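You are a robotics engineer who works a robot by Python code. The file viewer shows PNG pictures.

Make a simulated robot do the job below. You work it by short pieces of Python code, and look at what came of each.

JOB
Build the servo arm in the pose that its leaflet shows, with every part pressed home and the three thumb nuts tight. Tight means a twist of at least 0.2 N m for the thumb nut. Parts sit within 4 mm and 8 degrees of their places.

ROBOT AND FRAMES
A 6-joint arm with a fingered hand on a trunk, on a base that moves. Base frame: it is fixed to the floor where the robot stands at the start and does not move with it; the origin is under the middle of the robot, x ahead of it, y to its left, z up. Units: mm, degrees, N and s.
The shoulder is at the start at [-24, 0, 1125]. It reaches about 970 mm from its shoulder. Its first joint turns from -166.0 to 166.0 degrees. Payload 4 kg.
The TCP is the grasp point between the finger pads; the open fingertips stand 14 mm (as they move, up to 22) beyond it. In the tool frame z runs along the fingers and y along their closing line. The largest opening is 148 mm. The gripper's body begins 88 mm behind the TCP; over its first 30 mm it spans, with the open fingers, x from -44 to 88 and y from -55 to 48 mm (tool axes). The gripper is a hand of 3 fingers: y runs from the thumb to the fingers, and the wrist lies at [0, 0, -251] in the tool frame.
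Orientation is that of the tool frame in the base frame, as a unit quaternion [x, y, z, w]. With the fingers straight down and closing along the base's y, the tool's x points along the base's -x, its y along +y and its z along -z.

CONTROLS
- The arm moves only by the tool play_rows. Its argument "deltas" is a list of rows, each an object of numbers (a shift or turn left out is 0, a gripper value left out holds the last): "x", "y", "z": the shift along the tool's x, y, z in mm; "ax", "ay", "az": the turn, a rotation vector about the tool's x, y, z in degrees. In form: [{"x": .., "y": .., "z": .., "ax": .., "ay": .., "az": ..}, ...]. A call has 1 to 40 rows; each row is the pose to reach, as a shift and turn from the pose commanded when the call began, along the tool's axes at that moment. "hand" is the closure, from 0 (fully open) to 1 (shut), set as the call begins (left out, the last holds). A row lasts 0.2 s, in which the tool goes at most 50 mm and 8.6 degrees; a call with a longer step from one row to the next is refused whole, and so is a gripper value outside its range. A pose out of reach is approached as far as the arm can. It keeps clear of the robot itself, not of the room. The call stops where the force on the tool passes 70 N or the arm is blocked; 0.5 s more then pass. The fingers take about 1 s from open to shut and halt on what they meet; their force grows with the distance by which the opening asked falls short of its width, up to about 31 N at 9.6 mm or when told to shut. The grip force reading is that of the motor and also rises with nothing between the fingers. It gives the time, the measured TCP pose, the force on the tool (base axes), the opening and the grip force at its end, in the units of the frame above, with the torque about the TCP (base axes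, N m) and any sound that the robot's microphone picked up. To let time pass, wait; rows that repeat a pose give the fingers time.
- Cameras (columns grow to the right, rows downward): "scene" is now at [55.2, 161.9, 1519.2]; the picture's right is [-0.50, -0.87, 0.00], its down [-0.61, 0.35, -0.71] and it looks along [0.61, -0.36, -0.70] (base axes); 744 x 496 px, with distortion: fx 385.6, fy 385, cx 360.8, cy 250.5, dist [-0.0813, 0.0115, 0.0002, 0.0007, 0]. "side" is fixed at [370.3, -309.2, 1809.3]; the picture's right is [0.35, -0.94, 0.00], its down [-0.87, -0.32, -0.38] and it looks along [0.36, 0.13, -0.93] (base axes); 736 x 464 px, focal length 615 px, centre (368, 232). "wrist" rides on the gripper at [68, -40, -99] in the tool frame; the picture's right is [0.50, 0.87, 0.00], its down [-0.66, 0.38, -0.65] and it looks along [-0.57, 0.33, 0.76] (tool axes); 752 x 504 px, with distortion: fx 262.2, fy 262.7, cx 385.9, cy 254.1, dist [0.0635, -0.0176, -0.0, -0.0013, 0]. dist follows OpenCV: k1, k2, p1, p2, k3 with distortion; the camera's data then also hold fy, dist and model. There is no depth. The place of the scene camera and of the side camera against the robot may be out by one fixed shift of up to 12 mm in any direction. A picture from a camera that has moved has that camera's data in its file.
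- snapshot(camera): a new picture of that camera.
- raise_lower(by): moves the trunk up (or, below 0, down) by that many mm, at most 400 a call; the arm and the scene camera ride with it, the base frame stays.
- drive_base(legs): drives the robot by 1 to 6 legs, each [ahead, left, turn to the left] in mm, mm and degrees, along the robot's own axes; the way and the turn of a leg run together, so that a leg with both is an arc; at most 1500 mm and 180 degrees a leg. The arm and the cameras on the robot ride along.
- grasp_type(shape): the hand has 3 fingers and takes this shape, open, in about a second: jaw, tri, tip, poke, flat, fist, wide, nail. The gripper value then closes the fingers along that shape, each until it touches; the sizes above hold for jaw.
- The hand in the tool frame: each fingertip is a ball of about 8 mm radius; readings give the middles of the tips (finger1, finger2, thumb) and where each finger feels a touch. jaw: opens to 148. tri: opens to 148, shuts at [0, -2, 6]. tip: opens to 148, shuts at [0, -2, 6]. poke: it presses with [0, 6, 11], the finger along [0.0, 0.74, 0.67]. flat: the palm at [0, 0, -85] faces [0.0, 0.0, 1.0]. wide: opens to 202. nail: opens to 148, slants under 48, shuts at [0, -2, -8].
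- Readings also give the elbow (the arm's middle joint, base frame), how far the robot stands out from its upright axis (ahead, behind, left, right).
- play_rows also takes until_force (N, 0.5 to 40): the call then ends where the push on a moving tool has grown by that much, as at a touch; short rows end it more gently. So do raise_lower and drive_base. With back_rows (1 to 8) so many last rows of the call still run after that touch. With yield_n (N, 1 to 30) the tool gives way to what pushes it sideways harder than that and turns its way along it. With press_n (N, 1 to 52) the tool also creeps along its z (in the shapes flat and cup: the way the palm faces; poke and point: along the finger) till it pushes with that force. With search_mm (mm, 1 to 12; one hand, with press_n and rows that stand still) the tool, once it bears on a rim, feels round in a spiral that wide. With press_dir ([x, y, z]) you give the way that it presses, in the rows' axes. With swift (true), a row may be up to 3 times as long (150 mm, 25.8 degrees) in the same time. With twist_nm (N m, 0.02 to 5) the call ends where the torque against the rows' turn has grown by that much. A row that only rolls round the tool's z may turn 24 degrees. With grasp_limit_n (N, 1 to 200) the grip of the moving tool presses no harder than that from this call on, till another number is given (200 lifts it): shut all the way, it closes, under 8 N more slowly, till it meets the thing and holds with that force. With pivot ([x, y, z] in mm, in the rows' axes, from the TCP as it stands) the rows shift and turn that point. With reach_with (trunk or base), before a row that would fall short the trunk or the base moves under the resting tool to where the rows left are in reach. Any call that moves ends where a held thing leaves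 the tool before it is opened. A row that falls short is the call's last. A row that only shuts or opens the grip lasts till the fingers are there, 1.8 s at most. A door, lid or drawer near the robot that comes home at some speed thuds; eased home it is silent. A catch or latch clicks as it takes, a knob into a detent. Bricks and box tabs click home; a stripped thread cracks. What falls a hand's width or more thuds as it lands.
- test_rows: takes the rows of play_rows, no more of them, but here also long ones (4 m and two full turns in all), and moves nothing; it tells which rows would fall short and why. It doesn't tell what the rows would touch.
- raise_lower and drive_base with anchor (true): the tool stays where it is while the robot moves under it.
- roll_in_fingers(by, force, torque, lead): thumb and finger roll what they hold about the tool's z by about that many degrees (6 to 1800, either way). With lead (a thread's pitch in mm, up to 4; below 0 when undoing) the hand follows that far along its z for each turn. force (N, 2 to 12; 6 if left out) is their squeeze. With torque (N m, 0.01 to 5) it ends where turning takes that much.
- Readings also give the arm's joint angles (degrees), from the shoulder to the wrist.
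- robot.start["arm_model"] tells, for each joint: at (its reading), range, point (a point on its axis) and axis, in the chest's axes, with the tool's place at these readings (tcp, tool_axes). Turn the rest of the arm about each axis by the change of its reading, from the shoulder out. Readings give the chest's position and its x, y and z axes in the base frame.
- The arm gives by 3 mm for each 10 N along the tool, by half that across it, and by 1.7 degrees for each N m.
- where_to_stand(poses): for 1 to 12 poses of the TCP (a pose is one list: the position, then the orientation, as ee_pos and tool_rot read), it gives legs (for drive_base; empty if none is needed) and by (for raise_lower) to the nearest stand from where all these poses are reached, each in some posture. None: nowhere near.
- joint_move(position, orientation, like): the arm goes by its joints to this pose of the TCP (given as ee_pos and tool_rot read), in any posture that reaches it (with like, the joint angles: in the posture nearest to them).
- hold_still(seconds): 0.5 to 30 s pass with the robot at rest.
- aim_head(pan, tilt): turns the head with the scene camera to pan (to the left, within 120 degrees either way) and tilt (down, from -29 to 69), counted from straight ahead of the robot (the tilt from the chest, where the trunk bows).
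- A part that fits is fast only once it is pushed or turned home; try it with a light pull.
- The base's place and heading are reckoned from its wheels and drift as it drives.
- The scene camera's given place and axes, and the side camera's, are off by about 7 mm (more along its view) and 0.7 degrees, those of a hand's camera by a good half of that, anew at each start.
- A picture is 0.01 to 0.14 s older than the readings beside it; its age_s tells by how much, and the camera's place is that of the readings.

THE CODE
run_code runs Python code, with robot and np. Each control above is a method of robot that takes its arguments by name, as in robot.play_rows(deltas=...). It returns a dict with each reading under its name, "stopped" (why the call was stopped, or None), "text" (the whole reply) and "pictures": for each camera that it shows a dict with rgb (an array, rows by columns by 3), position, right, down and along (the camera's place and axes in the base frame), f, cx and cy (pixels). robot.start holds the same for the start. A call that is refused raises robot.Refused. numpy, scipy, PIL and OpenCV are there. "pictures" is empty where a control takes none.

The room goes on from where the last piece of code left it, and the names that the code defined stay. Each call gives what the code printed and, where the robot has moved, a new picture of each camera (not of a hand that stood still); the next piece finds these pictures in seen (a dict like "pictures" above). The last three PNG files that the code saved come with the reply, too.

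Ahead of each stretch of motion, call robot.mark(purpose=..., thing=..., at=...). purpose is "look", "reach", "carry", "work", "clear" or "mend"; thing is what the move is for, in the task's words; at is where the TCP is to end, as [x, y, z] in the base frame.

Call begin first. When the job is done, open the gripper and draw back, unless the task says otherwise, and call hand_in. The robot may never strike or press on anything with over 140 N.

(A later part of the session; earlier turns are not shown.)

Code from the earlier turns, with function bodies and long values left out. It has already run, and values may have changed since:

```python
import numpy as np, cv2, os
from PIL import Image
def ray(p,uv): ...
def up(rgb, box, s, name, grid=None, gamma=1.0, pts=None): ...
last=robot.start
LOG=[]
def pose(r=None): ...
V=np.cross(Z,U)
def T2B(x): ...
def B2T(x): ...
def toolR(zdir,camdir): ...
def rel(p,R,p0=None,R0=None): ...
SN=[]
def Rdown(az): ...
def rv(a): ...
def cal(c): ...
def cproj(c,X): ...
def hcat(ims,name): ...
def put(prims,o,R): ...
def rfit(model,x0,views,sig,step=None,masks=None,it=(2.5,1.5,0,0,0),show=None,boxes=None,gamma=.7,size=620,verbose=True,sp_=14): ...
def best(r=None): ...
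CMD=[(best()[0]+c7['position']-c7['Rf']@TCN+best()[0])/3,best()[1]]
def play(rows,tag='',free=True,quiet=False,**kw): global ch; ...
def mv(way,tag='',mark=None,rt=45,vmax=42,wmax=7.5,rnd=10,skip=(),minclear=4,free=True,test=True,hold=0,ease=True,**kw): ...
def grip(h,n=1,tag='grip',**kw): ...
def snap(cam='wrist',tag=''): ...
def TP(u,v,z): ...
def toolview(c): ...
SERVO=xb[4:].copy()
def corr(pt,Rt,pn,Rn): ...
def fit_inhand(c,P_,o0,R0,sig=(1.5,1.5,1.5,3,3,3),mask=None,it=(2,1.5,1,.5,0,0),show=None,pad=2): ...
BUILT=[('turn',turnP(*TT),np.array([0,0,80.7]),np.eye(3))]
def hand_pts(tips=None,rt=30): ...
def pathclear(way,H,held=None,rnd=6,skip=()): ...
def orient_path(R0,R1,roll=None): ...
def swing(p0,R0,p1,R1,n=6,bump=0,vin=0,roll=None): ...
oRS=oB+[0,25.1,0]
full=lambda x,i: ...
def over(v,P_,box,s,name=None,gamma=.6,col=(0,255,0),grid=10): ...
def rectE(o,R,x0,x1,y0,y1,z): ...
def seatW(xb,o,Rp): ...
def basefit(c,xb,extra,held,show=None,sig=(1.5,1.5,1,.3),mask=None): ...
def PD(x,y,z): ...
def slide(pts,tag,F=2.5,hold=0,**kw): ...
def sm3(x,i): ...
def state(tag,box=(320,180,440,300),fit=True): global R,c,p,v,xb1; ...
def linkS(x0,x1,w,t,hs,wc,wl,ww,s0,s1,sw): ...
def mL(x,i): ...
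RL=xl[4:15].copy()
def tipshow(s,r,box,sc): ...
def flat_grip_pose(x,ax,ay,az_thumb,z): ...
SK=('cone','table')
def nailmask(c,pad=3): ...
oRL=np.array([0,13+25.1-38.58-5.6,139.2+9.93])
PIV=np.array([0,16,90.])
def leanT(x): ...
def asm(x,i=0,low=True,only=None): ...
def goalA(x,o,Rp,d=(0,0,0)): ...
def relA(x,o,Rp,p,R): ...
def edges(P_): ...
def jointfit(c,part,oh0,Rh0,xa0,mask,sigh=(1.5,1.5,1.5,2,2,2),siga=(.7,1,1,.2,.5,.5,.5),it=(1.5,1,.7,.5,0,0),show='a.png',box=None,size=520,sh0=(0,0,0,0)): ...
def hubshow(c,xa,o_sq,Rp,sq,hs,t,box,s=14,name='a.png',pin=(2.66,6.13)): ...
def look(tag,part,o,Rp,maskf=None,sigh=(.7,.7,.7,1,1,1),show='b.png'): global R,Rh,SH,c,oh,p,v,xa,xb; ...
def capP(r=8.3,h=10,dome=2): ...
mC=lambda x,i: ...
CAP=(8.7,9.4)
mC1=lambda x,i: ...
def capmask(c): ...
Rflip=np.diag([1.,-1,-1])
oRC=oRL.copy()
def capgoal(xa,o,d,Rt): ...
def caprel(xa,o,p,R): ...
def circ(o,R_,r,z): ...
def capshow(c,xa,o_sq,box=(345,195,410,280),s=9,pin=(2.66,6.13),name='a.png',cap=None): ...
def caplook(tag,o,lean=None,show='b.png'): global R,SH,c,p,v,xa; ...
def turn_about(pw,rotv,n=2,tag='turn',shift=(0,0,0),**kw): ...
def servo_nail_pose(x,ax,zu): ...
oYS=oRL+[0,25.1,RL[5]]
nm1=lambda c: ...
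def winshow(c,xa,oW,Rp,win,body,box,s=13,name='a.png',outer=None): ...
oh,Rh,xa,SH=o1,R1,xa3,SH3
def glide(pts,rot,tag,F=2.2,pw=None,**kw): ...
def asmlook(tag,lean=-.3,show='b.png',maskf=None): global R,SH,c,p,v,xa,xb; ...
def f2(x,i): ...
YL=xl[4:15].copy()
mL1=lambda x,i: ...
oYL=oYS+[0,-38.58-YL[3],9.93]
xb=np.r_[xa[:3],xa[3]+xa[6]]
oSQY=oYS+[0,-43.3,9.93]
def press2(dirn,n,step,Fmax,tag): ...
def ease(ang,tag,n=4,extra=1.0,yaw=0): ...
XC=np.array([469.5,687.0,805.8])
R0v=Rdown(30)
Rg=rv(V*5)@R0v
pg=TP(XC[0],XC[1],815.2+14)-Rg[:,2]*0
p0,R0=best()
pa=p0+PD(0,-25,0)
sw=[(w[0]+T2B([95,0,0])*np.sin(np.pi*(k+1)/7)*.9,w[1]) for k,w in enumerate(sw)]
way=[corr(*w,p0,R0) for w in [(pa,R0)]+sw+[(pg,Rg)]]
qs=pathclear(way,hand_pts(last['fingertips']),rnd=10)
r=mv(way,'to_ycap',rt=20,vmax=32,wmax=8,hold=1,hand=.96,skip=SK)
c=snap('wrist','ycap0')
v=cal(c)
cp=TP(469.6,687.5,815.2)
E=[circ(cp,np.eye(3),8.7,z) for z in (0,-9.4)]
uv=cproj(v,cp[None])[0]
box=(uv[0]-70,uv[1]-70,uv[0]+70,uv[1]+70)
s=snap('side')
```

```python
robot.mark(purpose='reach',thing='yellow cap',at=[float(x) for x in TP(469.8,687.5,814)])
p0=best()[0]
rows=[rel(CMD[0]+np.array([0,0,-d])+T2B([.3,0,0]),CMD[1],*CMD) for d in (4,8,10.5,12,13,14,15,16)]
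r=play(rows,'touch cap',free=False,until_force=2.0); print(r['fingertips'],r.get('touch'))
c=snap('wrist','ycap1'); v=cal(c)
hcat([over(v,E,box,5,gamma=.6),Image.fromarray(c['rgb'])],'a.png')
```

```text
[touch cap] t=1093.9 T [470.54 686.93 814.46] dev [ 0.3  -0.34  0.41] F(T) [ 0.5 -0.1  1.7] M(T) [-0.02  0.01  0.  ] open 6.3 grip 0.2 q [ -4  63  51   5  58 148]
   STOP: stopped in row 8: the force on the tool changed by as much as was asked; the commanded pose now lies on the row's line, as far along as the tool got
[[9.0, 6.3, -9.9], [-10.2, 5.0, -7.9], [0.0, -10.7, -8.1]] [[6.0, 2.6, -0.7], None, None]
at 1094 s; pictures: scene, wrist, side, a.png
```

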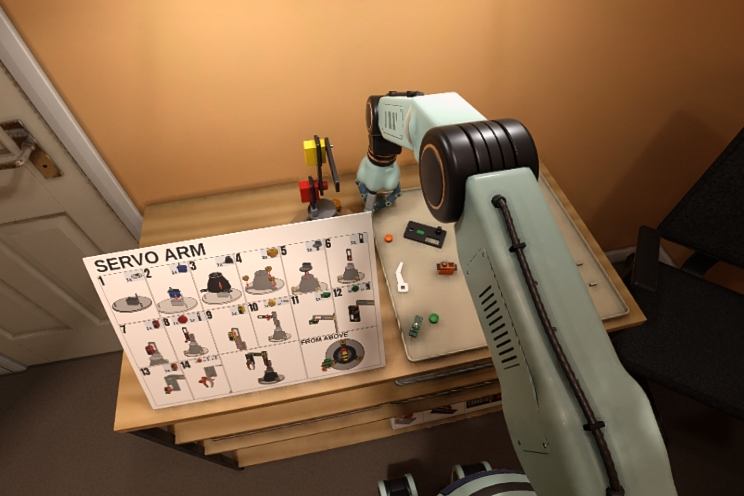

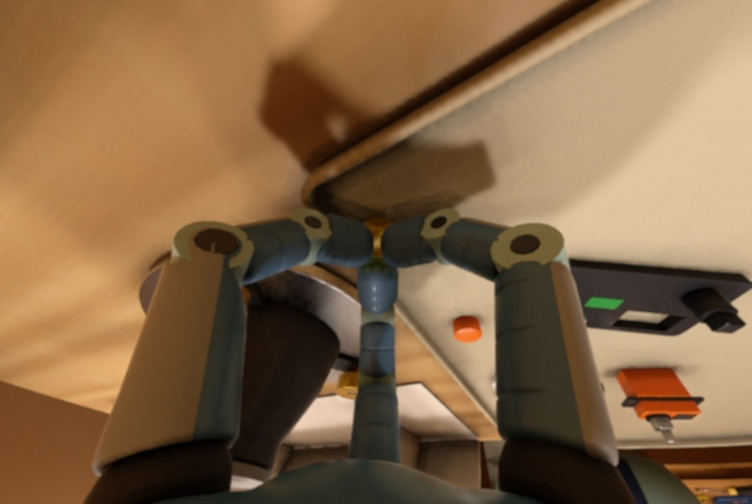

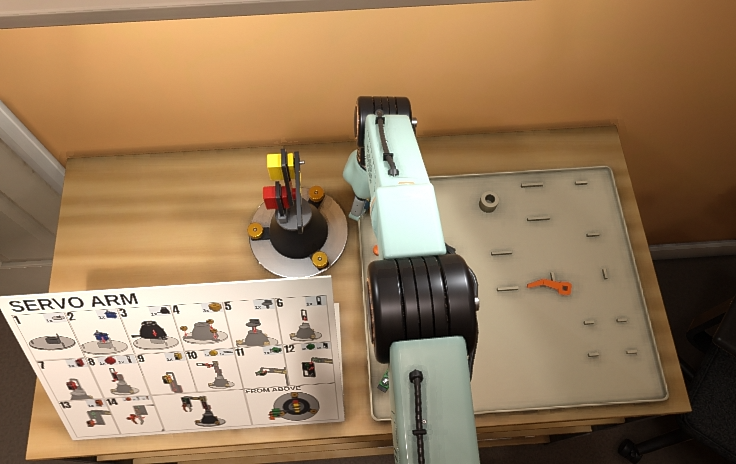

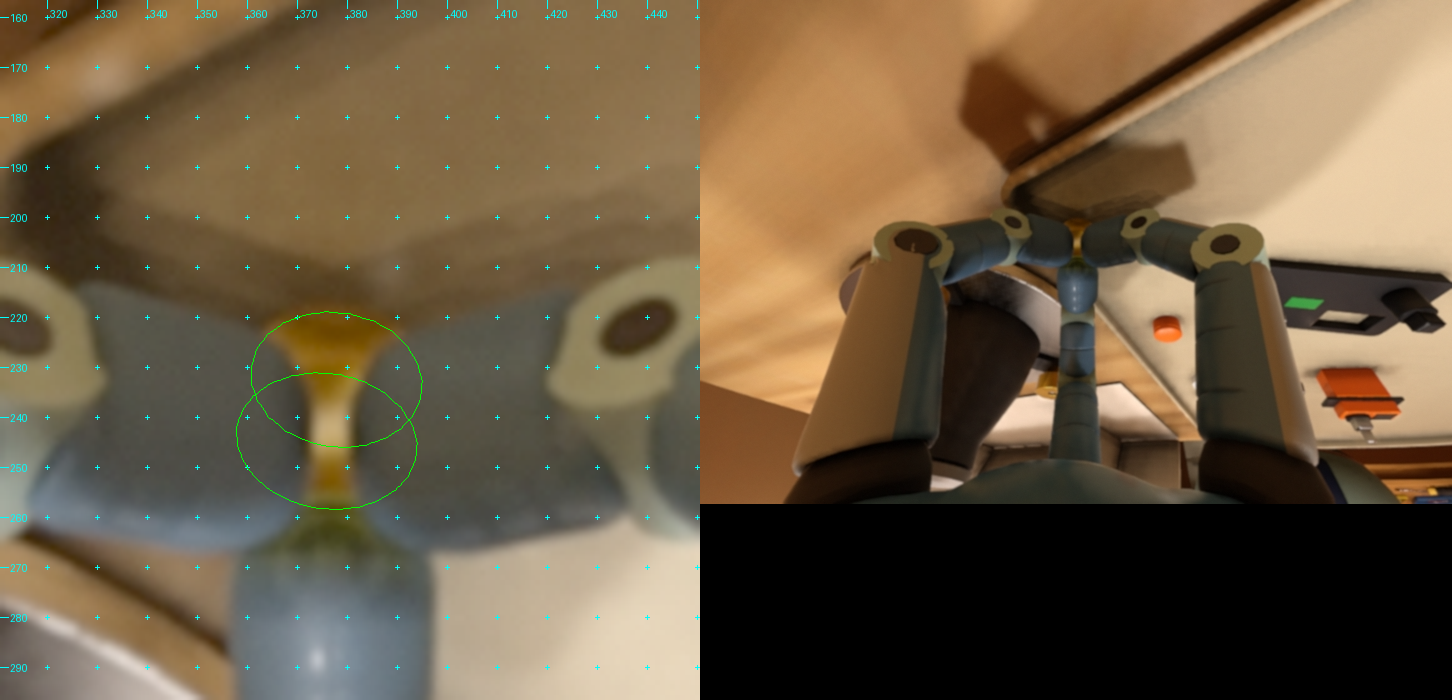

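```python
robot.mark(purpose='work',thing='yellow cap (slide it clear of the tray rim)',at=[float(x) for x in TP(498,663,813.5)])
pm,Rm=best(); d=T2B([27.5,-24,0]); rows=[]
for k,t in enumerate([0,0,.04,.12,.24,.38,.52,.66,.8,.92,1]):
    Q=rv(-V*5*min(1,t*1.0))
    rows.append(rel(CMD[0]+d*t,Q@CMD[1],*CMD))
r=play(rows,'drag cap',free=False,press_n=3); print(r['fingertips'],r.get('touch'))
c=snap('wrist','ycap2'); v=cal(c)
pm,Rm=best(); cp=np.r_[pm[:2],815.2]; E=[circ(cp,np.eye(3),8.7,z) for z in (0,-9.4)]
hcat([over(v,E,box,5,gamma=.6),Image.fromarray(c['rgb'])],'a.png')
```

```text
[drag cap] t=1096.6 T [497.43 663.76 813.24] dev [-0.51  0.81 -0.7 ] F(T) [-0.6  1.3  4.3] M(T) [0.05 0.01 0.02] open 5.3 grip 0.1 q [ -4  58  61   0  53 151]
[[10.0, 6.1, -7.4], [-9.2, 6.2, -7.1], [-0.2, -10.3, -7.9]] [None, None, [-0.2, -9.1, -0.9]]
at 1097 s; pictures: scene, wrist, side, a.png
```

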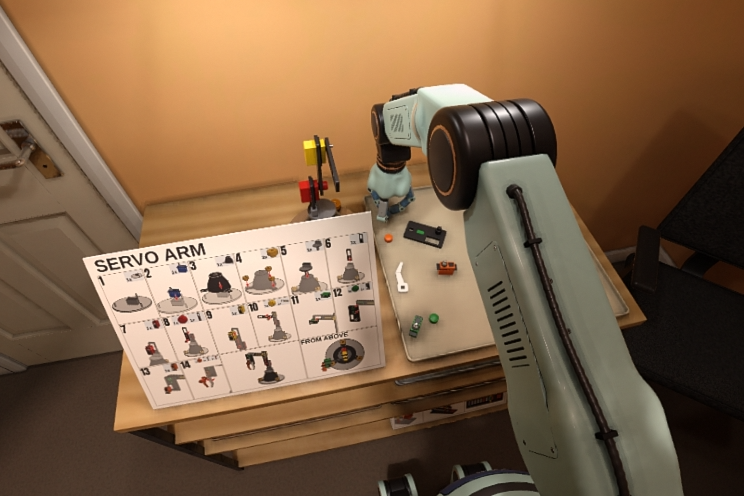

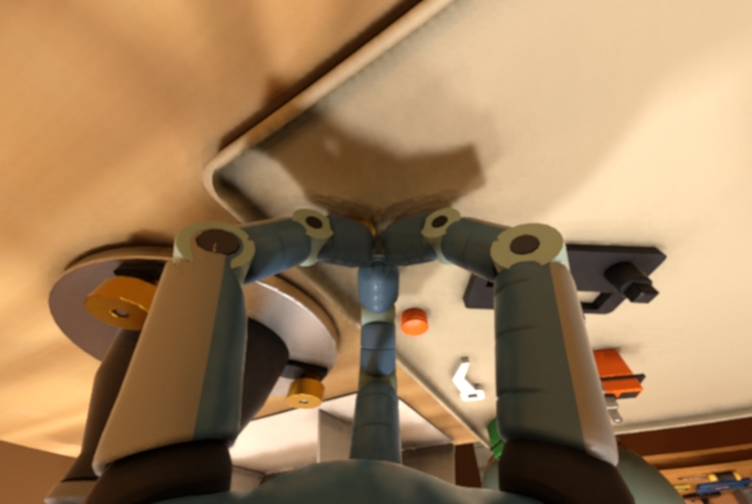

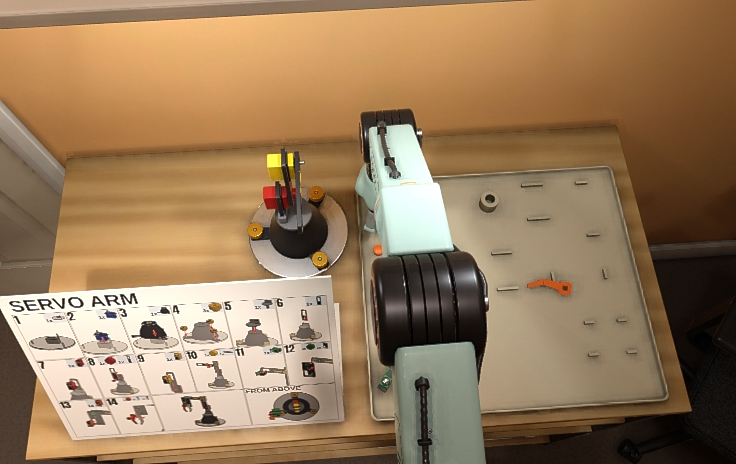

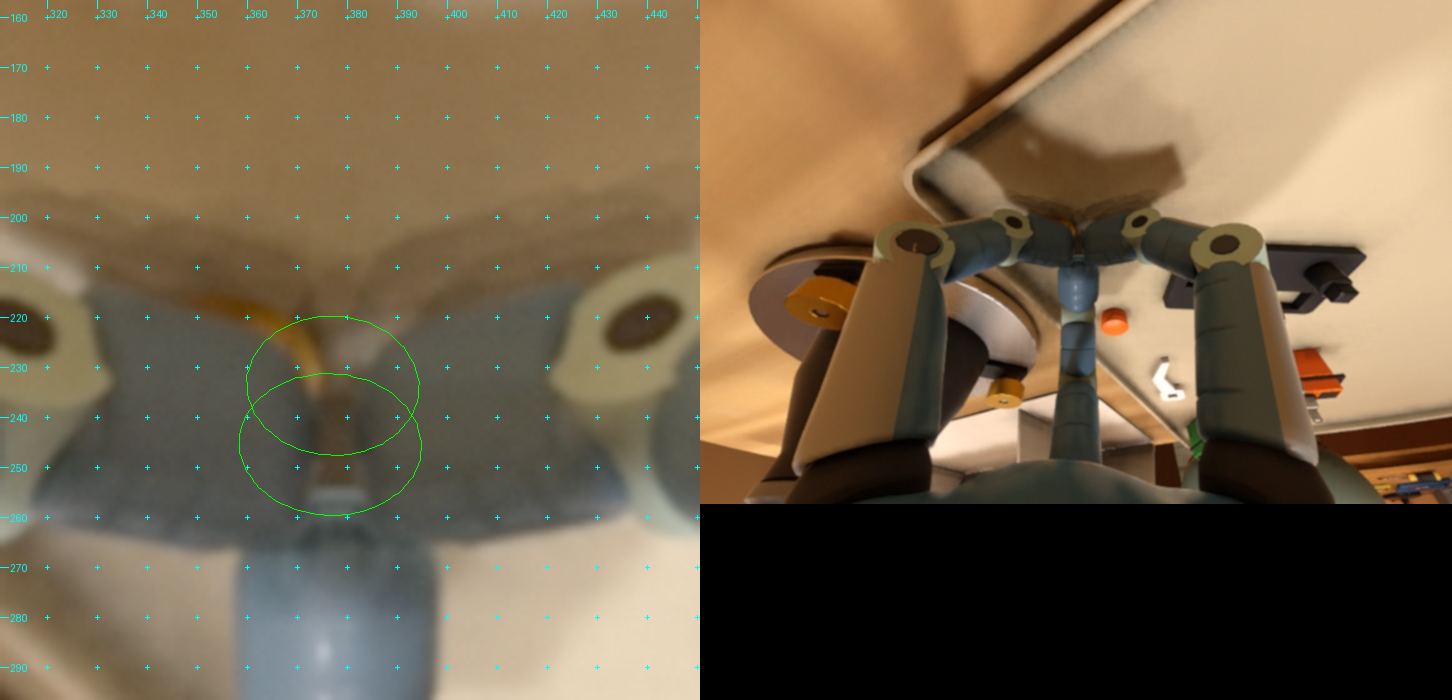

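```python
robot.mark(purpose='reach',thing='yellow cap',at=[float(x) for x in TP(491,671,806.4)])
pm,Rm=best()
Rg=Rdown(30)
r=play([rel(CMD[0]+[0,0,3],CMD[1],*CMD),rel(CMD[0]+[0,0,8],CMD[1],*CMD)],'rise',free=False)
r=mv((TP(492,670,828),Rg),'over cap',hand=.84,skip=SK,hold=2,rt=20)
c=snap('wrist','ycap3'); v=cal(c)
x=rfit(lambda x,i:put(capP(*CAP),TP(x[0],x[1],805.8),np.eye(3)),np.array([491.,670.]),[v],[5,5],step=[.25,.25],masks=[nailmask(c,2)],it=(3,2.5,1.5,1,0,0),show='a.png'); print(x)
```

```text
[rise] t=1097.6 T [497.64 662.75 820.52] dev [ 0.12 -0.82  0.57] F(T) [0.8 0.1 0.3] M(T) [-0.03 -0.02  0.02] open 5.3 grip 0.1 q [ -4  58  61  -1  54 151]
[over cap] t=1098.3 T [491.84 669.6  827.83] dev [-0.16 -0.4  -0.17] F(T) [ 0.5  1.  -0.4] M(T) [ 0.   -0.01 -0.01] open 22.5 grip 0.1 q [ -4  58  59  -1  56 151]
   meanF(T) [-0.2  -0.14  0.12]
fit [488.76 671.44] 
   +- [0.06 0.06] res [6.2] last step 0.02
[488.76 671.44]
at 1098 s; pictures: scene, wrist, side, a.png
```

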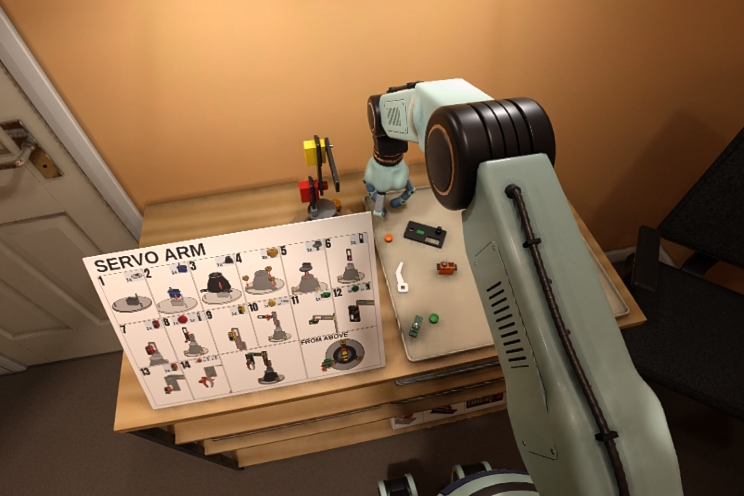

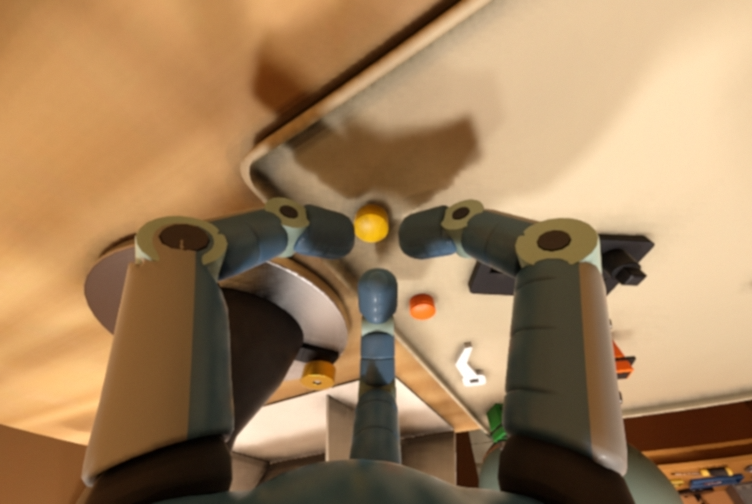

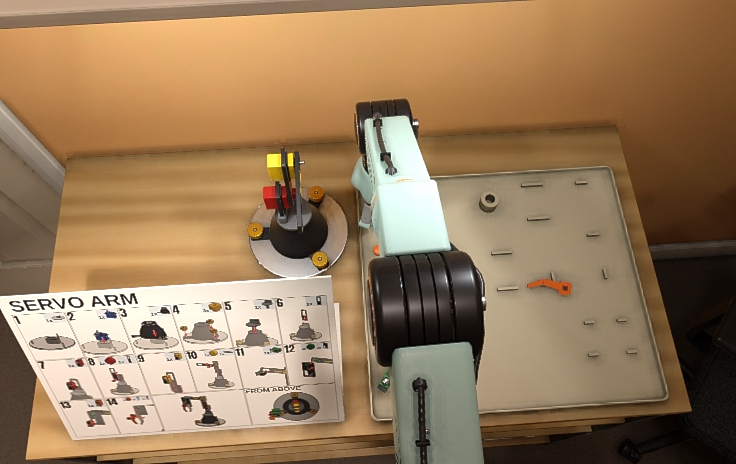

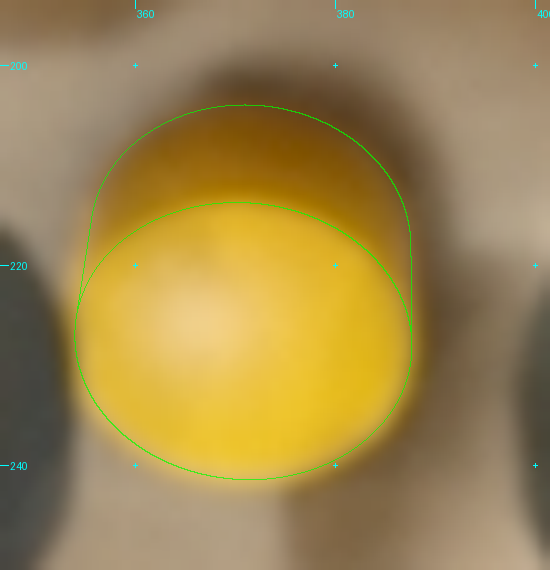

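```python
tv=toolview(c)
def hit(tv,uv,n,d):
    r_=ray(tv,uv); n=np.array(n,float); t=(d-tv['position']@n)/(r_@n); return tv['position']+t*r_
print('thumb knuckle',hit(tv,(286,208),[1,0,0],9).round(1),'mid',hit(tv,(181,237),[1,0,0],12).round(1))
# rim from picture
for uv in [(262,195),(398,338),(440,385)]:
    r_=ray(v,uv); t=(814-v['position'][2])/r_[2]; print(B2T(v['position']+t*r_))
up(c['rgb'],(230,120,520,400),4,'a.png',grid=20,gamma=.6)
```

```text
thumb knuckle [  9.  -42.2 -15.8] mid [ 12.  -58.6 -47.4]
[453.69 711.63 814.  ]
[452.31 571.28 814.  ]
[449.91 478.51 814.  ]
at 1098 s; pictures: a.png
```

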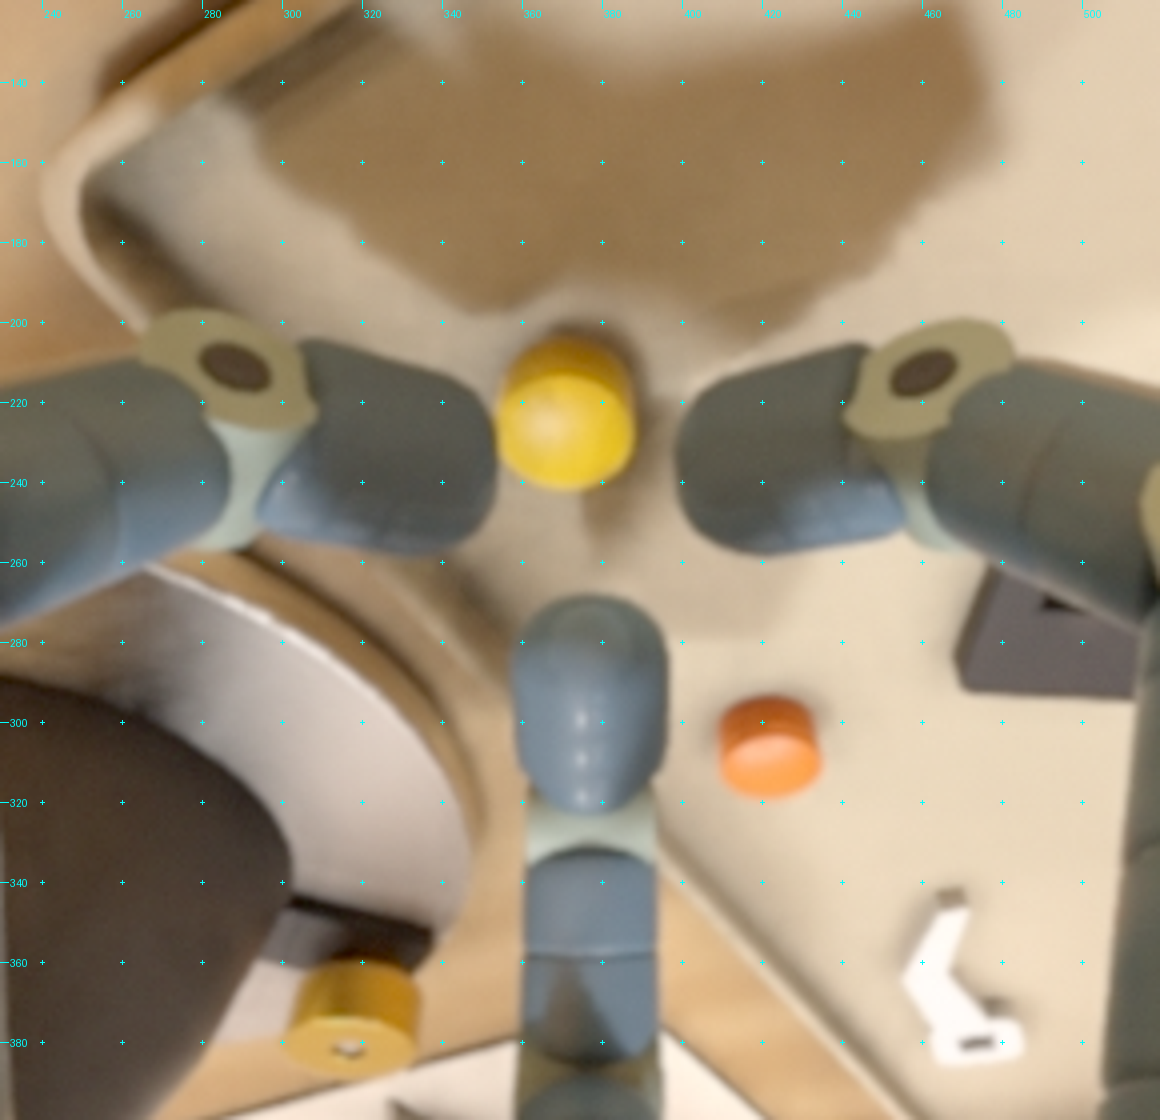

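```python
pn,Rn=best(); pt=TP(489.3,671.4,806.4); pc,Rc=corr(pt,Rg,pn,Rn)
rows=[rel(pc+[0,0,h],Rc,*CMD) for h in (17,12,8,5,2.5,1,0)]
r=play(rows,'down',free=False,until_force=3.0); print(r['fingertips'],r.get('touch'))
if not r['stopped']:
    r=grip(.96,2,grasp_limit_n=6)
    c=snap('wrist','ycap4'); hcat([up(c['rgb'],(300,180,460,310),6,None,grid=10,gamma=.6)],'a.png')
```

```text
[down] t=1100.0 T [489.32 672.12 805.92] dev [-0.09  0.44 -0.59] F(T) [-0.1  0.6  0.3] M(T) [-0.01 -0.02 -0.02] open 22.5 grip 0.0 q [ -5  61  57  -1  54 152]
[[17.5, 10.4, -8.0], [-17.5, 9.3, -7.6], [-0.4, -20.1, -7.9]] None
[grip] t=1101.1 T [489.29 672.41 806.74] dev [-0.13  0.73  0.22] F(T) [ 0.  -0.4 -0.4] M(T) [ 0.02 -0.01 -0.01] open 15.1 grip 6.0 q [ -5  61  57  -1  54 152]
   meanF(T) [ 0.21 -0.09  0.4 ]
   tips [[12.4, 7.2, -9.1], [-13.5, 7.1, -9.4], [-0.4, -14.9, -8.8]] touch [[6.9, 4.3, -8.0], [-8.9, 4.3, -8.2], [0.0, -9.3, -7.0]]
at 1101 s; pictures: scene, wrist, side, a.png
```

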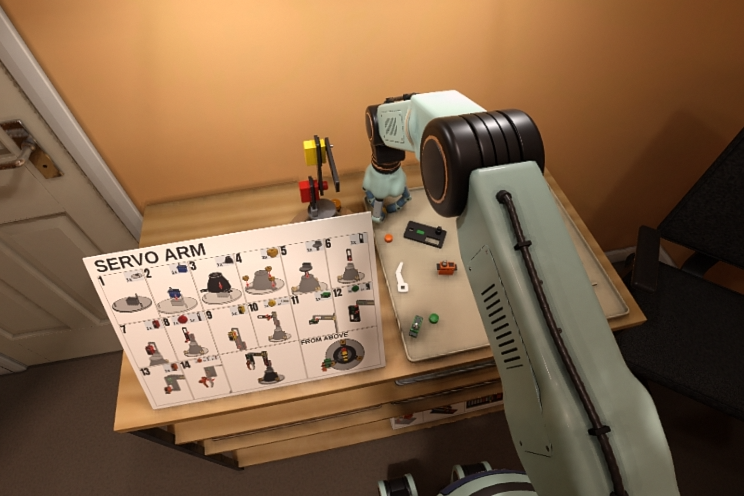

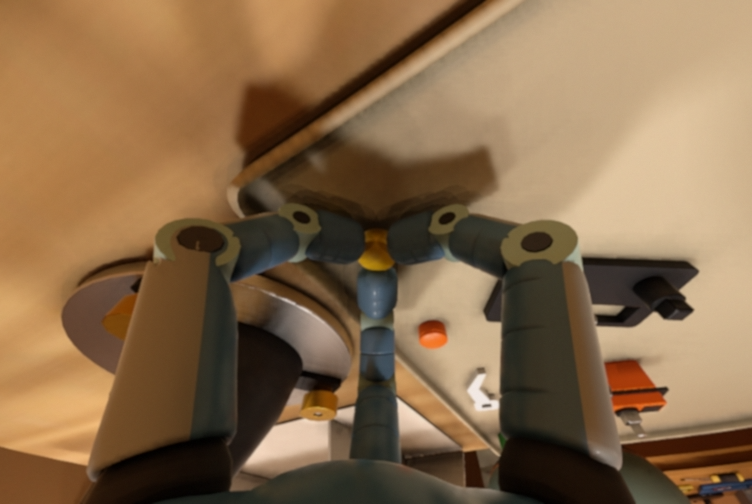

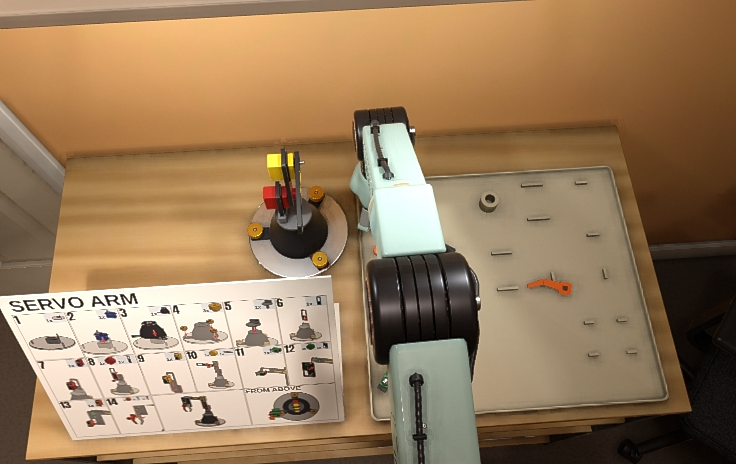

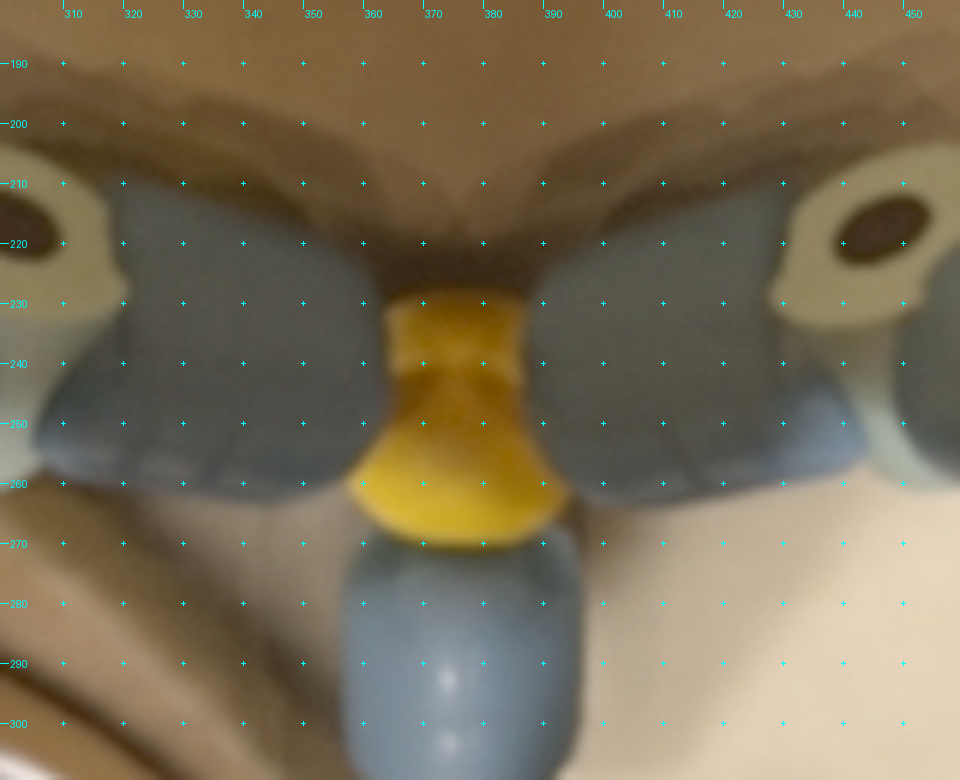

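```python
print('oRS',oRS,'oRL',oRL,'oRC',oRC,'oYS',oYS,'oYL',oYL,'oSQY',oSQY); print('xa',xa,'xb',xb,'SH',SH,'SK',SK,'PIV',PIV,'Rflip',Rflip)
print([(b[0],np.round(b[2],1)) for b in BUILT])
for i,r_ in enumerate(LOG[-140:]):
    if 'wrist_force' in r_: print(len(LOG)-140+i,r_['tag'],round(r_['time_s'],1),B2T(pose(r_)[0]).round(1),B2T(r_['wrist_force']).round(1),r_['opening'],r_.get('heard',''))
```

```text
.6 942.1] [-0.3  2.2  4.1] 29.5 
464 press 931.0 [336.2 643.6 941.4] [-0.6  1.4  5.4] 29.4 
465 press 931.6 [336.4 643.4 941.4] [-0.9  1.1  5.9] 29.6 
466 brk_top 933.6 [336.6 636.7 941.1] [ 0.8  0.2 -0.2] 83.6 
467 brk_press 934.9 [337.4 637.8 931.8] [ 0.7 -0.3  1.2] 84.6 
468 press 935.6 [337. 638. 929.] [-0.4  0.7  3.9] 85.0 
469 press 936.3 [337.  636.8 929.3] [-0.2  0.3  4. ] 84.8 
470 press 937.0 [336.9 638.3 928.1] [-0.1  0.2  5.8] 85.8 
471 press 937.7 [337.2 638.1 927.9] [-0.2  0.5 10.3] 85.7 
472 press 938.4 [338.  636.5 928.9] [ 0.2  0.5 11.8] 86.0 
473 press 939.1 [337.3 638.  926.8] [ 0.3  0.7 15.1] 85.6 
474 press 939.8 [337.7 638.  926.5] [ 0.7  0.5 18.8] 85.6 
475 brk_up 941.1 [335.5 638.2 955.6] [-0.3 -0.4 -0.7] 62.2 
476 grip 942.5 [334.4 637.9 958.3] [-0.1  0.   2.3] 32.2 
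477 pull 943.6 [334.6 638.1 958.8] [0.2 0.2 0.8] 30.7 
478 pull 944.3 [334.4 637.  960.7] [-0.5 -0.1 -0.1] 31.6 
479 pull 945.0 [335.1 639.  959.6] [-0.3 -0.1 -0.1] 31.6 
480 pull 945.7 [336.2 638.5 960.6] [-0.7  0.8  0.2] 31.6 
481 pull 946.4 [336.  638.  962.3] [-0.1  0.9 -0.6] 31.7 
482 brk_press 948.2 [337.4 639.1 948.3] [-0.9  0.3  1. ] 51.3 
483 press 948.9 [336.7 637.4 946.4] [-0.  -0.1  1.8] 51.2 
484 press 949.6 [336.2 638.6 945.7] [-0.2 -0.5  5.6] 51.2 
485 press 950.3 [336.5 638.  945.1] [1.4 0.8 7.6] 51.8 
486 press 951.0 [337.3 638.1 944.4] [ 0.1 -0.2  9.8] 51.9 
487 press 951.7 [337.6 637.9 943.9] [ 0.6  1.3 12.8] 51.9 
488 press 952.4 [337.4 636.3 942.3] [ 0.9 -0.1 17.7] 52.1 
489 press 953.1 [337.4 636.3 942.6] [ 0.8  1.3 21.8] 52.1 
490 press 953.8 [336.9 636.5 942.5] [-0.   0.2 25. ] 52.1 
491 press 954.5 [338.  636.9 941.5] [-0.1  1.7 27.9] 52.3 
492 to_red 958.4 [581.4 689.8 884.7] [0.3 0.7 0.2] 49.9 
493 red_down 959.6 [581.6 690.5 837.7] [ 0.3 -0.   0. ] 49.9 
494 grip 961.0 [581.6 690.4 838. ] [ 0.2 -0.5  0. ] 22.4 
495 red_carry 967.1 [372.9 638.7 965.1] [ 0.8 -0.2 -0.3] 21.3 
496 red_in 967.9 [366.9 638.8 966.4] [-0.1  0.5 -0.2] 21.3 
497 red_in2 971.2 [349.1 639.  967.2] [-0.6  0.1  0. ] 22.1 
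498 red_in3 971.9 [347.4 640.  963.4] [ 0.3 -0.4  0.3] 22.1 
499 red_tip 974.8 [368.6 660.9 959.2] [ 4.4 -5.7  1.9] 43.7 
500 red_tip2 975.8 [373.3 662.9 958.6] [0.5 0.6 0.1] 41.9 
501 red_push 978.8 [358.  662.3 958.3] [ 0.4 -0.4 -0.3] 43.1 
502 red_press 979.3 [357.8 662.7 958.9] [ 0.5  0.9 -0.4] 43.1 
503 red_press 979.8 [355.9 662.5 957.9] [ 0.7  0.  -1. ] 43.1 
504 red_press 980.2 [355.5 662.7 958. ] [1.9 0.2 0.1] 42.9 
505 red_press 980.7 [355.5 662.9 958.6] [ 3.4 -0.4 -0.4] 42.3 snap
506 red_off 982.0 [398.8 663.3 964. ] [ 0.1  0.6 -0.1] 42.8 
507 nail 982.9 [398.5 663.2 963.9] [ 0.5  0.6 -1.1] 140.8 
508 to_rlink 986.9 [814.1 582.8 855.9] [-0.1 -0.  -0.7] 47.2 
509 rlink_down 988.1 [811.1 583.1 816.5] [-0.4 -0.5  0.1] 47.2 
510 rlink_touch 990.8 [811.5 581.3 805.2] [0.5 0.1 0.3] 47.2 
511 rlink_floor 991.8 [811.2 580.7 804.9] [-0.7 -0.3  2.2] 47.5 
512 grip 992.9 [811.6 581.4 802.8] [-0.1  0.4  2.7] 38.9 
513 rlink_lift 994.4 [809.9 581.  842.9] [ 0.3 -0.1  0.3] 35.9 
514 rlink_carry 998.4 [375.6 632.7 978.2] [-0.4 -0.3 -0.3] 36.0 
515 rlink_pin 1000.5 [352.1 629.7 978.8] [-0.5 -0.9 -0.5] 35.9 
516 rlink_adj 1001.2 [350.8 630.4 980.8] [-1.   0.5 -0.5] 35.9 
517 rlink_on 1003.6 [349.1 629.9 980.3] [-0.8  0.6 -0.9] 35.9 
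518 rlink_press 1004.0 [347.6 631.  979.7] [-0.6  0.2  0.3] 35.9 
519 rlink_press 1004.5 [347.2 629.9 982.3] [ 1.1  0.2 -2.6] 35.9 
520 rlink_press 1005.0 [345.4 629.2 981.8] [ 0.4  0.4 -2.1] 35.9 
521 rlink_press 1005.5 [345.  629.7 981.2] [ 0.1  0.3 -3.4] 35.9 
522 rlink_press 1006.2 [344.4 630.6 981.8] [ 1.7 -0.4 -3.1] 36.2 
523 rlink_press 1006.6 [344.1 630.3 981.8] [ 1.5  0.9 -1.4] 36.2 
524 rlink_press 1006.9 [342.2 629.8 981.4] [ 2.5 -0.8 -1. ] 36.1 snap
525 rlink_off 1008.8 [382.5 629.5 981.8] [0.9 0.6 0. ] 47.3 
526 to_rcap 1012.0 [739.7 551.6 844.3] [ 0.1 -0.4  0.5] 23.2 
527 rcap_down 1013.1 [741.1 550.7 806.5] [-0.1  0.  -0.1] 23.2 
528 grip 1014.2 [740.8 550.7 806. ] [-0.5  0.7 -0.1] 15.4 
529 rcap_carry 1017.8 [371.6 638.3 958.6] [-0.4  0.2 -0.5] 15.7 
530 rcap_on 1020.9 [353.4 638.2 959.7] [-0.4  0.2  0.6] 15.5 
531 rcap_press 1021.3 [353.  638.3 959.2] [2.5 0.  1.4] 16.1 
532 rcap_press 1021.6 [351.2 638.  958.9] [ 3.3 -0.9  1.2] 16.2 
533 rcap_press 1022.1 [350.6 637.1 958.6] [3.8 0.4 1.4] 16.3 
534 rcap_tilt 1023.0 [349.9 637.  959.1] [ 2.  -0.3  0.7] 16.3 
535 rcap_press 1023.6 [349.8 638.4 959.3] [ 2.3 -0.5  0.7] 15.9 
536 rcap_press 1023.9 [349.6 638.5 959.4] [ 1.2 -0.3  0.6] 15.9 
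537 rcap_press 1024.3 [348.2 638.7 959.2] [ 2.7 -0.1  1.2] 16.0 
538 rcap_press 1024.8 [347.6 638.5 959.4] [3.2 0.2 0. ] 16.2 
539 rcap_press 1025.2 [348.  638.6 959.1] [ 4.6 -0.5  2.4] 16.3 
540 rcap_off 1028.6 [363.1 638.3 957.9] [-0.4 -0.6 -1.2] 21.1 snap
541 rcap_shut 1029.5 [364.4 639.3 957.6] [-1.2 -0.3 -0.3] 5.5 
542 rcap_press2 1032.0 [357.3 640.4 958.9] [3.8 0.2 0.9] 3.7 
543 rcap_back 1033.1 [363.7 638.9 959.3] [-0.4  0.1  0. ] 3.3 
544 to_yel 1037.0 [877.8 484.9 879. ] [ 0.5  0.4 -0.7] 41.2 
545 yel_down 1038.4 [880.2 486.7 833.2] [-0.4 -0.4  1.1] 41.2 
546 grip 1039.8 [880.2 486.6 832.9] [-0.3 -0.5  0.7] 23.0 
547 yel_lift 1041.1 [879.1 488.3 861.6] [-0.3  0.4 -0.7] 22.9 
548 yel_carry 1045.3 [ 392.1  637.9 1049.8] [ 0.1 -1.  -0.8] 22.3 
549 yel_in 1046.4 [ 382.2  639.4 1049.9] [-0.1 -0.5  0. ] 22.2 
550 yel_in2 1048.9 [ 371.8  638.4 1052.4] [ 0.3  0.2 -1. ] 22.3 
551 yel_in3 1050.1 [ 369.   639.4 1050.3] [-1.   0.2  0.3] 22.6 
552 yel_in4 1052.6 [ 349.2  638.7 1051.6] [1.3 0.1 0.6] 22.6 
553 yel_press 1053.0 [ 348.3  638.7 1051.1] [ 0.9 -0.7  0.3] 22.6 
554 yel_press 1053.5 [ 346.4  639.5 1050.7] [ 2.3 -0.4  0.2] 22.6 
555 yel_press 1053.8 [ 346.5  639.5 1050.7] [ 1.   0.3 -0.2] 22.6 
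556 yel_press 1054.5 [ 346.3  637.3 1052.8] [ 1.8  0.1 -0.1] 22.5 
557 yel_press 1054.9 [ 346.8  638.4 1051.2] [2.  0.4 0.5] 22.5 
558 yel_press 1055.4 [ 345.2  638.7 1052.4] [ 3.5 -0.2  2.7] 23.0 snap
559 yel_ease 1056.5 [ 352.2  638.4 1051.1] [-0.   0.2  0.8] 22.5 
560 yel_off 1059.0 [ 393.   637.8 1050.7] [-0.1 -0.3  0.4] 40.8 
561 to_ylink 1062.7 [774.1 378.6 847.9] [0.6 0.8 0. ] 37.2 
562 ylink_down 1063.9 [774.8 376.1 807.6] [-0.1  0.4 -0.2] 37.2 
563 ylink_floor 1064.9 [773.  375.4 805.7] [0.5 0.1 0. ] 37.2 
564 ylink_floor 1065.5 [773.  375.4 805.2] [0.8 0.6 2.9] 37.1 
565 grip 1066.5 [773.8 375.1 802.5] [0.1 1.3 3.3] 30.2 
566 ylink_lift 1067.7 [772.9 375.1 833.2] [0.1 0.4 0.4] 28.9 
567 ylink_carry 1072.2 [ 393.8  637.7 1049.7] [-0.  -0.3 -0.5] 28.8 
568 ylink_pin 1074.1 [ 372.4  634.9 1053.3] [ 0.7  0.6 -1. ] 28.4 
569 ylink_sq 1075.0 [ 373.4  635.5 1054.6] [-1.4  0.3 -0.3] 28.4 
570 ylink_on 1076.6 [ 367.6  637.2 1052.8] [0.8 0.1 0.6] 28.6 
571 ylink_on2 1078.6 [ 359.4  636.1 1054.6] [ 0.7 -0.1  0.2] 27.7 
572 ylink_press 1079.1 [ 358.3  635.1 1054.5] [0.2 0.1 0. ] 27.3 
573 ylink_press 1079.6 [ 356.8  636.3 1056.3] [-0.2  0.3 -0.4] 27.4 
574 ylink_press 1080.3 [ 355.8  634.6 1053.9] [ 1.5  0.4 -0.5] 27.5 
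575 ylink_press 1081.0 [ 355.2  635.7 1054.9] [ 0.8  0.1 -0.1] 27.5 
576 ylink_press 1081.3 [ 354.8  635.9 1054.9] [ 1.  -0.1 -0.5] 27.5 
577 ylink_press 1081.9 [ 353.4  635.5 1054.8] [3.2 0.  0.8] 27.6 
578 ylink_press 1082.3 [ 351.9  635.8 1054.6] [2.8 0.7 0.4] 27.7 
579 ylink_tilt 1083.3 [ 351.9  635.8 1054.5] [ 2.3 -0.2  1.1] 27.8 
580 ylink_press 1083.6 [ 350.5  634.6 1056.7] [3.9 0.4 0. ] 27.8 
581 ylink_press 1084.2 [ 350.3  636.9 1055.6] [ 3.8 -0.1  0.7] 27.9 snap
582 ylink_ease 1085.5 [ 362.7  635.6 1053.2] [-0.5  0.3  2. ] 27.9 
583 ylink_off 1088.1 [ 402.8  634.7 1053.2] [ 0.8 -0.7 -0.5] 34.7 
584 to_ycap 1091.5 [469.5 687.7 828.9] [-0.1 -0.4  0.3] 6.3 
585 touch cap 1093.9 [470.7 686.9 815.7] [ 0.5 -0.1  1.7] 6.3 
586 drag cap 1096.6 [497.4 663.5 812.8] [-0.6  1.3  4.3] 5.3 
587 rise 1097.6 [497.6 662.1 821.2] [0.8 0.1 0.3] 5.3 
588 over cap 1098.3 [491.8 669.7 828.2] [ 0.5  1.  -0.4] 22.5 
589 down 1100.0 [489.2 672.5 806.7] [-0.1  0.6  0.3] 22.5 
590 grip 1101.1 [489.3 672.6 807.1] [ 0.  -0.4 -0.4] 15.1
at 1101 s; pictures: none, as the robot has not moved
```

```python
print('oRS',oRS,'oRL',oRL,'oRC',oRC,'oYS',oYS,'oYL',oYL,'oSQY',oSQY); print('xa',xa,'xb',xb,'SH',SH,'SK',SK,'PIV',PIV,'Rflip',Rflip)
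print([(b[0],np.round(b[2],1)) for b in BUILT]); print(SERVO,RL,YL)
oh=np.array([-.5,-.2,.8]); Rh=Rflip.copy()
cc=SN[-1]
oh,Rh=fit_inhand(cc,capP(*CAP),oh,Rh,sig=(1,1,.4,1.5,1.5,.01),mask=capmask(cc),show='a.png'); print(oh,Rh)
oYC=oYL+(oRC-oRL); print(oYC)
Rt=toolR(PD(0,1,0),PD(.5,0,-.866))
pg,Rg2=capgoal(xa,oYC,(0,-26,0),Rt); print(B2T(pg))
p0,R0=best()
way=[(p0+[0,0,35],R0)]+swing(p0+[0,0,50]+T2B([8,0,0]),R0,pg+PD(0,-40,0),Rg2,n=6,bump=20)+[(pg,Rg2)]
qs=pathclear(way,hand_pts(last['fingertips']),put(capP(*CAP),oh,Rh)); print(np.round(qs[::3]))
```

```text
oRS [  0.   38.1 139.2] oRL [  0.    -6.08 149.13] oRC [  0.    -6.08 149.13] oYS [  0.    19.02 233.71] oYL [  0.   -24.91 243.64] oSQY [  0.   -24.28 243.64]
xa [346.95 638.89 809.1   90.41   0.52  -0.28  -0.89] xb [346.95 638.89 809.1   89.52] SH [-0.73  0.07 -0.4  -0.06] SK ('cone', 'table') PIV [ 0. 16. 90.] Rflip [[ 1.  0.  0.]
 [ 0. -1.  0.]
 [ 0.  0. -1.]]
[('turn', array([ 0. ,  0. , 80.7])), ('brk', array([  0. ,  13. , 139.2])), ('red', array([  0. ,  38.1, 139.2])), ('rlink', array([  0. ,  -6.1, 149.1])), ('rcap', array([  0. ,  -6.1, 149.1])), ('yel', array([  0. ,  19. , 233.7])), ('ylink', array([  0. , -24.9, 243.6]))]
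[ 39.75  19.38  34.57  50.8   25.11   2.56   9.93   6.26   4.01   8.59   4.72   2.66   6.13 -17.58   1.38  15.65   0.26] [-13.8  112.11  29.87   5.45   8.6   84.58  40.38  20.52  15.93  49.85   8.28] [-12.03 103.93  24.8    5.35   8.48  81.1   30.18  15.63  16.09  50.69   8.34]
fit [-0.67 -0.72  0.72 -0.11 -0.47  0.  ] 
   +- [0.31 0.21 0.31 1.2  1.03 0.01] res [8.3] last step 0.06
[-0.67 -0.72  0.72] [[ 1.   -0.    0.01]
 [ 0.   -1.   -0.  ]
 [ 0.01  0.   -1.  ]]
[  0.   -24.91 243.64]
[ 399.95  636.73 1051.45]
tilt 90 roll 30
hand [42, 57, 69, 72, 72, 68, 60, 54, 52, 47, 41, 36, 34, 36, 38, 43, 52, 57, 35, 26]
floor [821, 845, 866, 885, 901, 915, 927, 938, 947, 956, 964, 972, 979, 975, 970, 966, 961, 957, 956, 956]
part [54, 60, 70, 84, 80, 75, 74, 63, 56, 52, 52, 50, 45, 42, 41, 44, 51, 55, 33, 23]
part low [820, 844, 865, 885, 902, 917, 930, 943, 955, 967, 978, 988, 998, 1008, 1016, 1025, 1033, 1041, 1043, 1043]
rows 20 ikerr 0.0 maxdq 6.4 qend [ 10.  58.   0.  65.  83. 100. 139.] {'leaflet': (93, 34, 0), 'table': (6, 26, 0), 'wall': (68, 31, 1)}
[[ -5.  59.   0.  58.  -1.  55. 152.]
 [ -2.  53.   0.  60.  14.  61. 146.]
 [  2.  50.   0.  62.  31.  67. 140.]
 [  5.  50.   0.  63.  47.  74. 137.]
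 [  8.  52.   0.  63.  61.  84. 136.]
 [ 11.  56.   0.  63.  73.  95. 138.]
 [ 11.  58.   0.  64.  82. 101. 139.]]
at 1101 s; pictures: a.png
```

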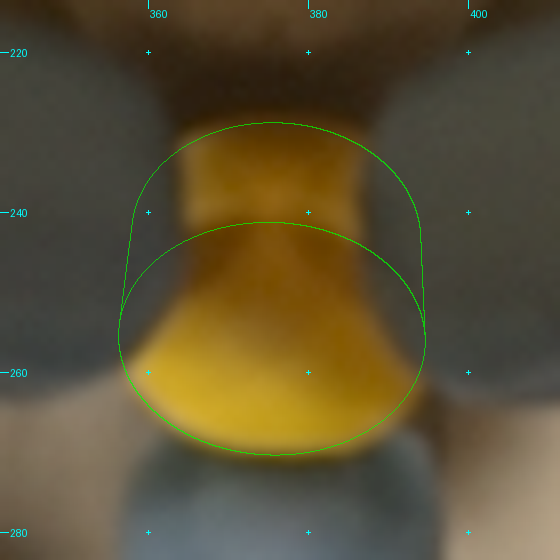

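```python
pg,Rg2=capgoal(xa,oYC,(0,-18,0),Rt)
way=[(p0+[0,0,35],R0)]+swing(p0+[0,0,50]+T2B([8,0,0]),R0,pg+PD(0,-40,0),Rg2,n=6,bump=20)+[(pg,Rg2)]
r=mv(way,'ycap_carry',mark=('carry','yellow cap'),rt=16,skip=SK,rnd=6,hold=1)
print(r['fingertips'],r.get('touch'))
c=snap('wrist','ycap5')
oh,Rh=fit_inhand(c,capP(*CAP),oh,Rh,sig=(.7,.7,.4,1.5,1.5,.01),mask=capmask(c),show='c.png'); print(oh,Rh)
e=caplook('ycap6',oYC); print(xa)
capshow(c,xa,oSQY,box=(340,185,415,280),s=8)
```

```text
tilt 90 roll 30
[ycap_carry] t=1104.6 T [ 391.31  636.36 1052.22] dev [-0.64 -0.44  0.7 ] F(T) [0.4 0.  0.1] M(T) [ 0.02  0.02 -0.02] open 14.6 grip 6.3 q [  9  58  66  83 100 139]
[[12.4, 7.2, -9.1], [-11.7, 6.2, -9.1], [-0.4, -14.9, -8.8]] [[7.7, 3.3, -4.3], [-7.6, 3.8, -1.5], [0.5, -8.7, -5.3]]
fit [-1.13 -1.29  0.74  0.33  0.73 -0.  ] 
   +- [0.41 0.44 0.37 1.32 1.24 0.01] res [12.8] last step 0.25
[-1.13 -1.29  0.74] [[ 1. -0. -0.]
 [-0. -1.  0.]
 [-0. -0. -1.]]
fit [ -1.13  -1.29   0.74   0.     0.     0.   346.93 639.32 809.3   90.02   0.68  -0.26  -0.97  -0.89   0.66  -0.71   0.5 ] 
   +- [0.   0.   0.   0.   0.   0.   0.04 0.03 0.02 0.05 0.03 0.02 0.05 0.09 0.12 0.11 0.16] res [6.9, 16.9, 19.0] last step 0.06
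cap minus seat [ -0.23 -16.98   1.1 ] axis [0.4 0.9]
[346.93 639.32 809.3   90.02   0.68  -0.26  -0.97]
at 1105 s; pictures: scene, wrist, side, c.png, b.png, a.png
```

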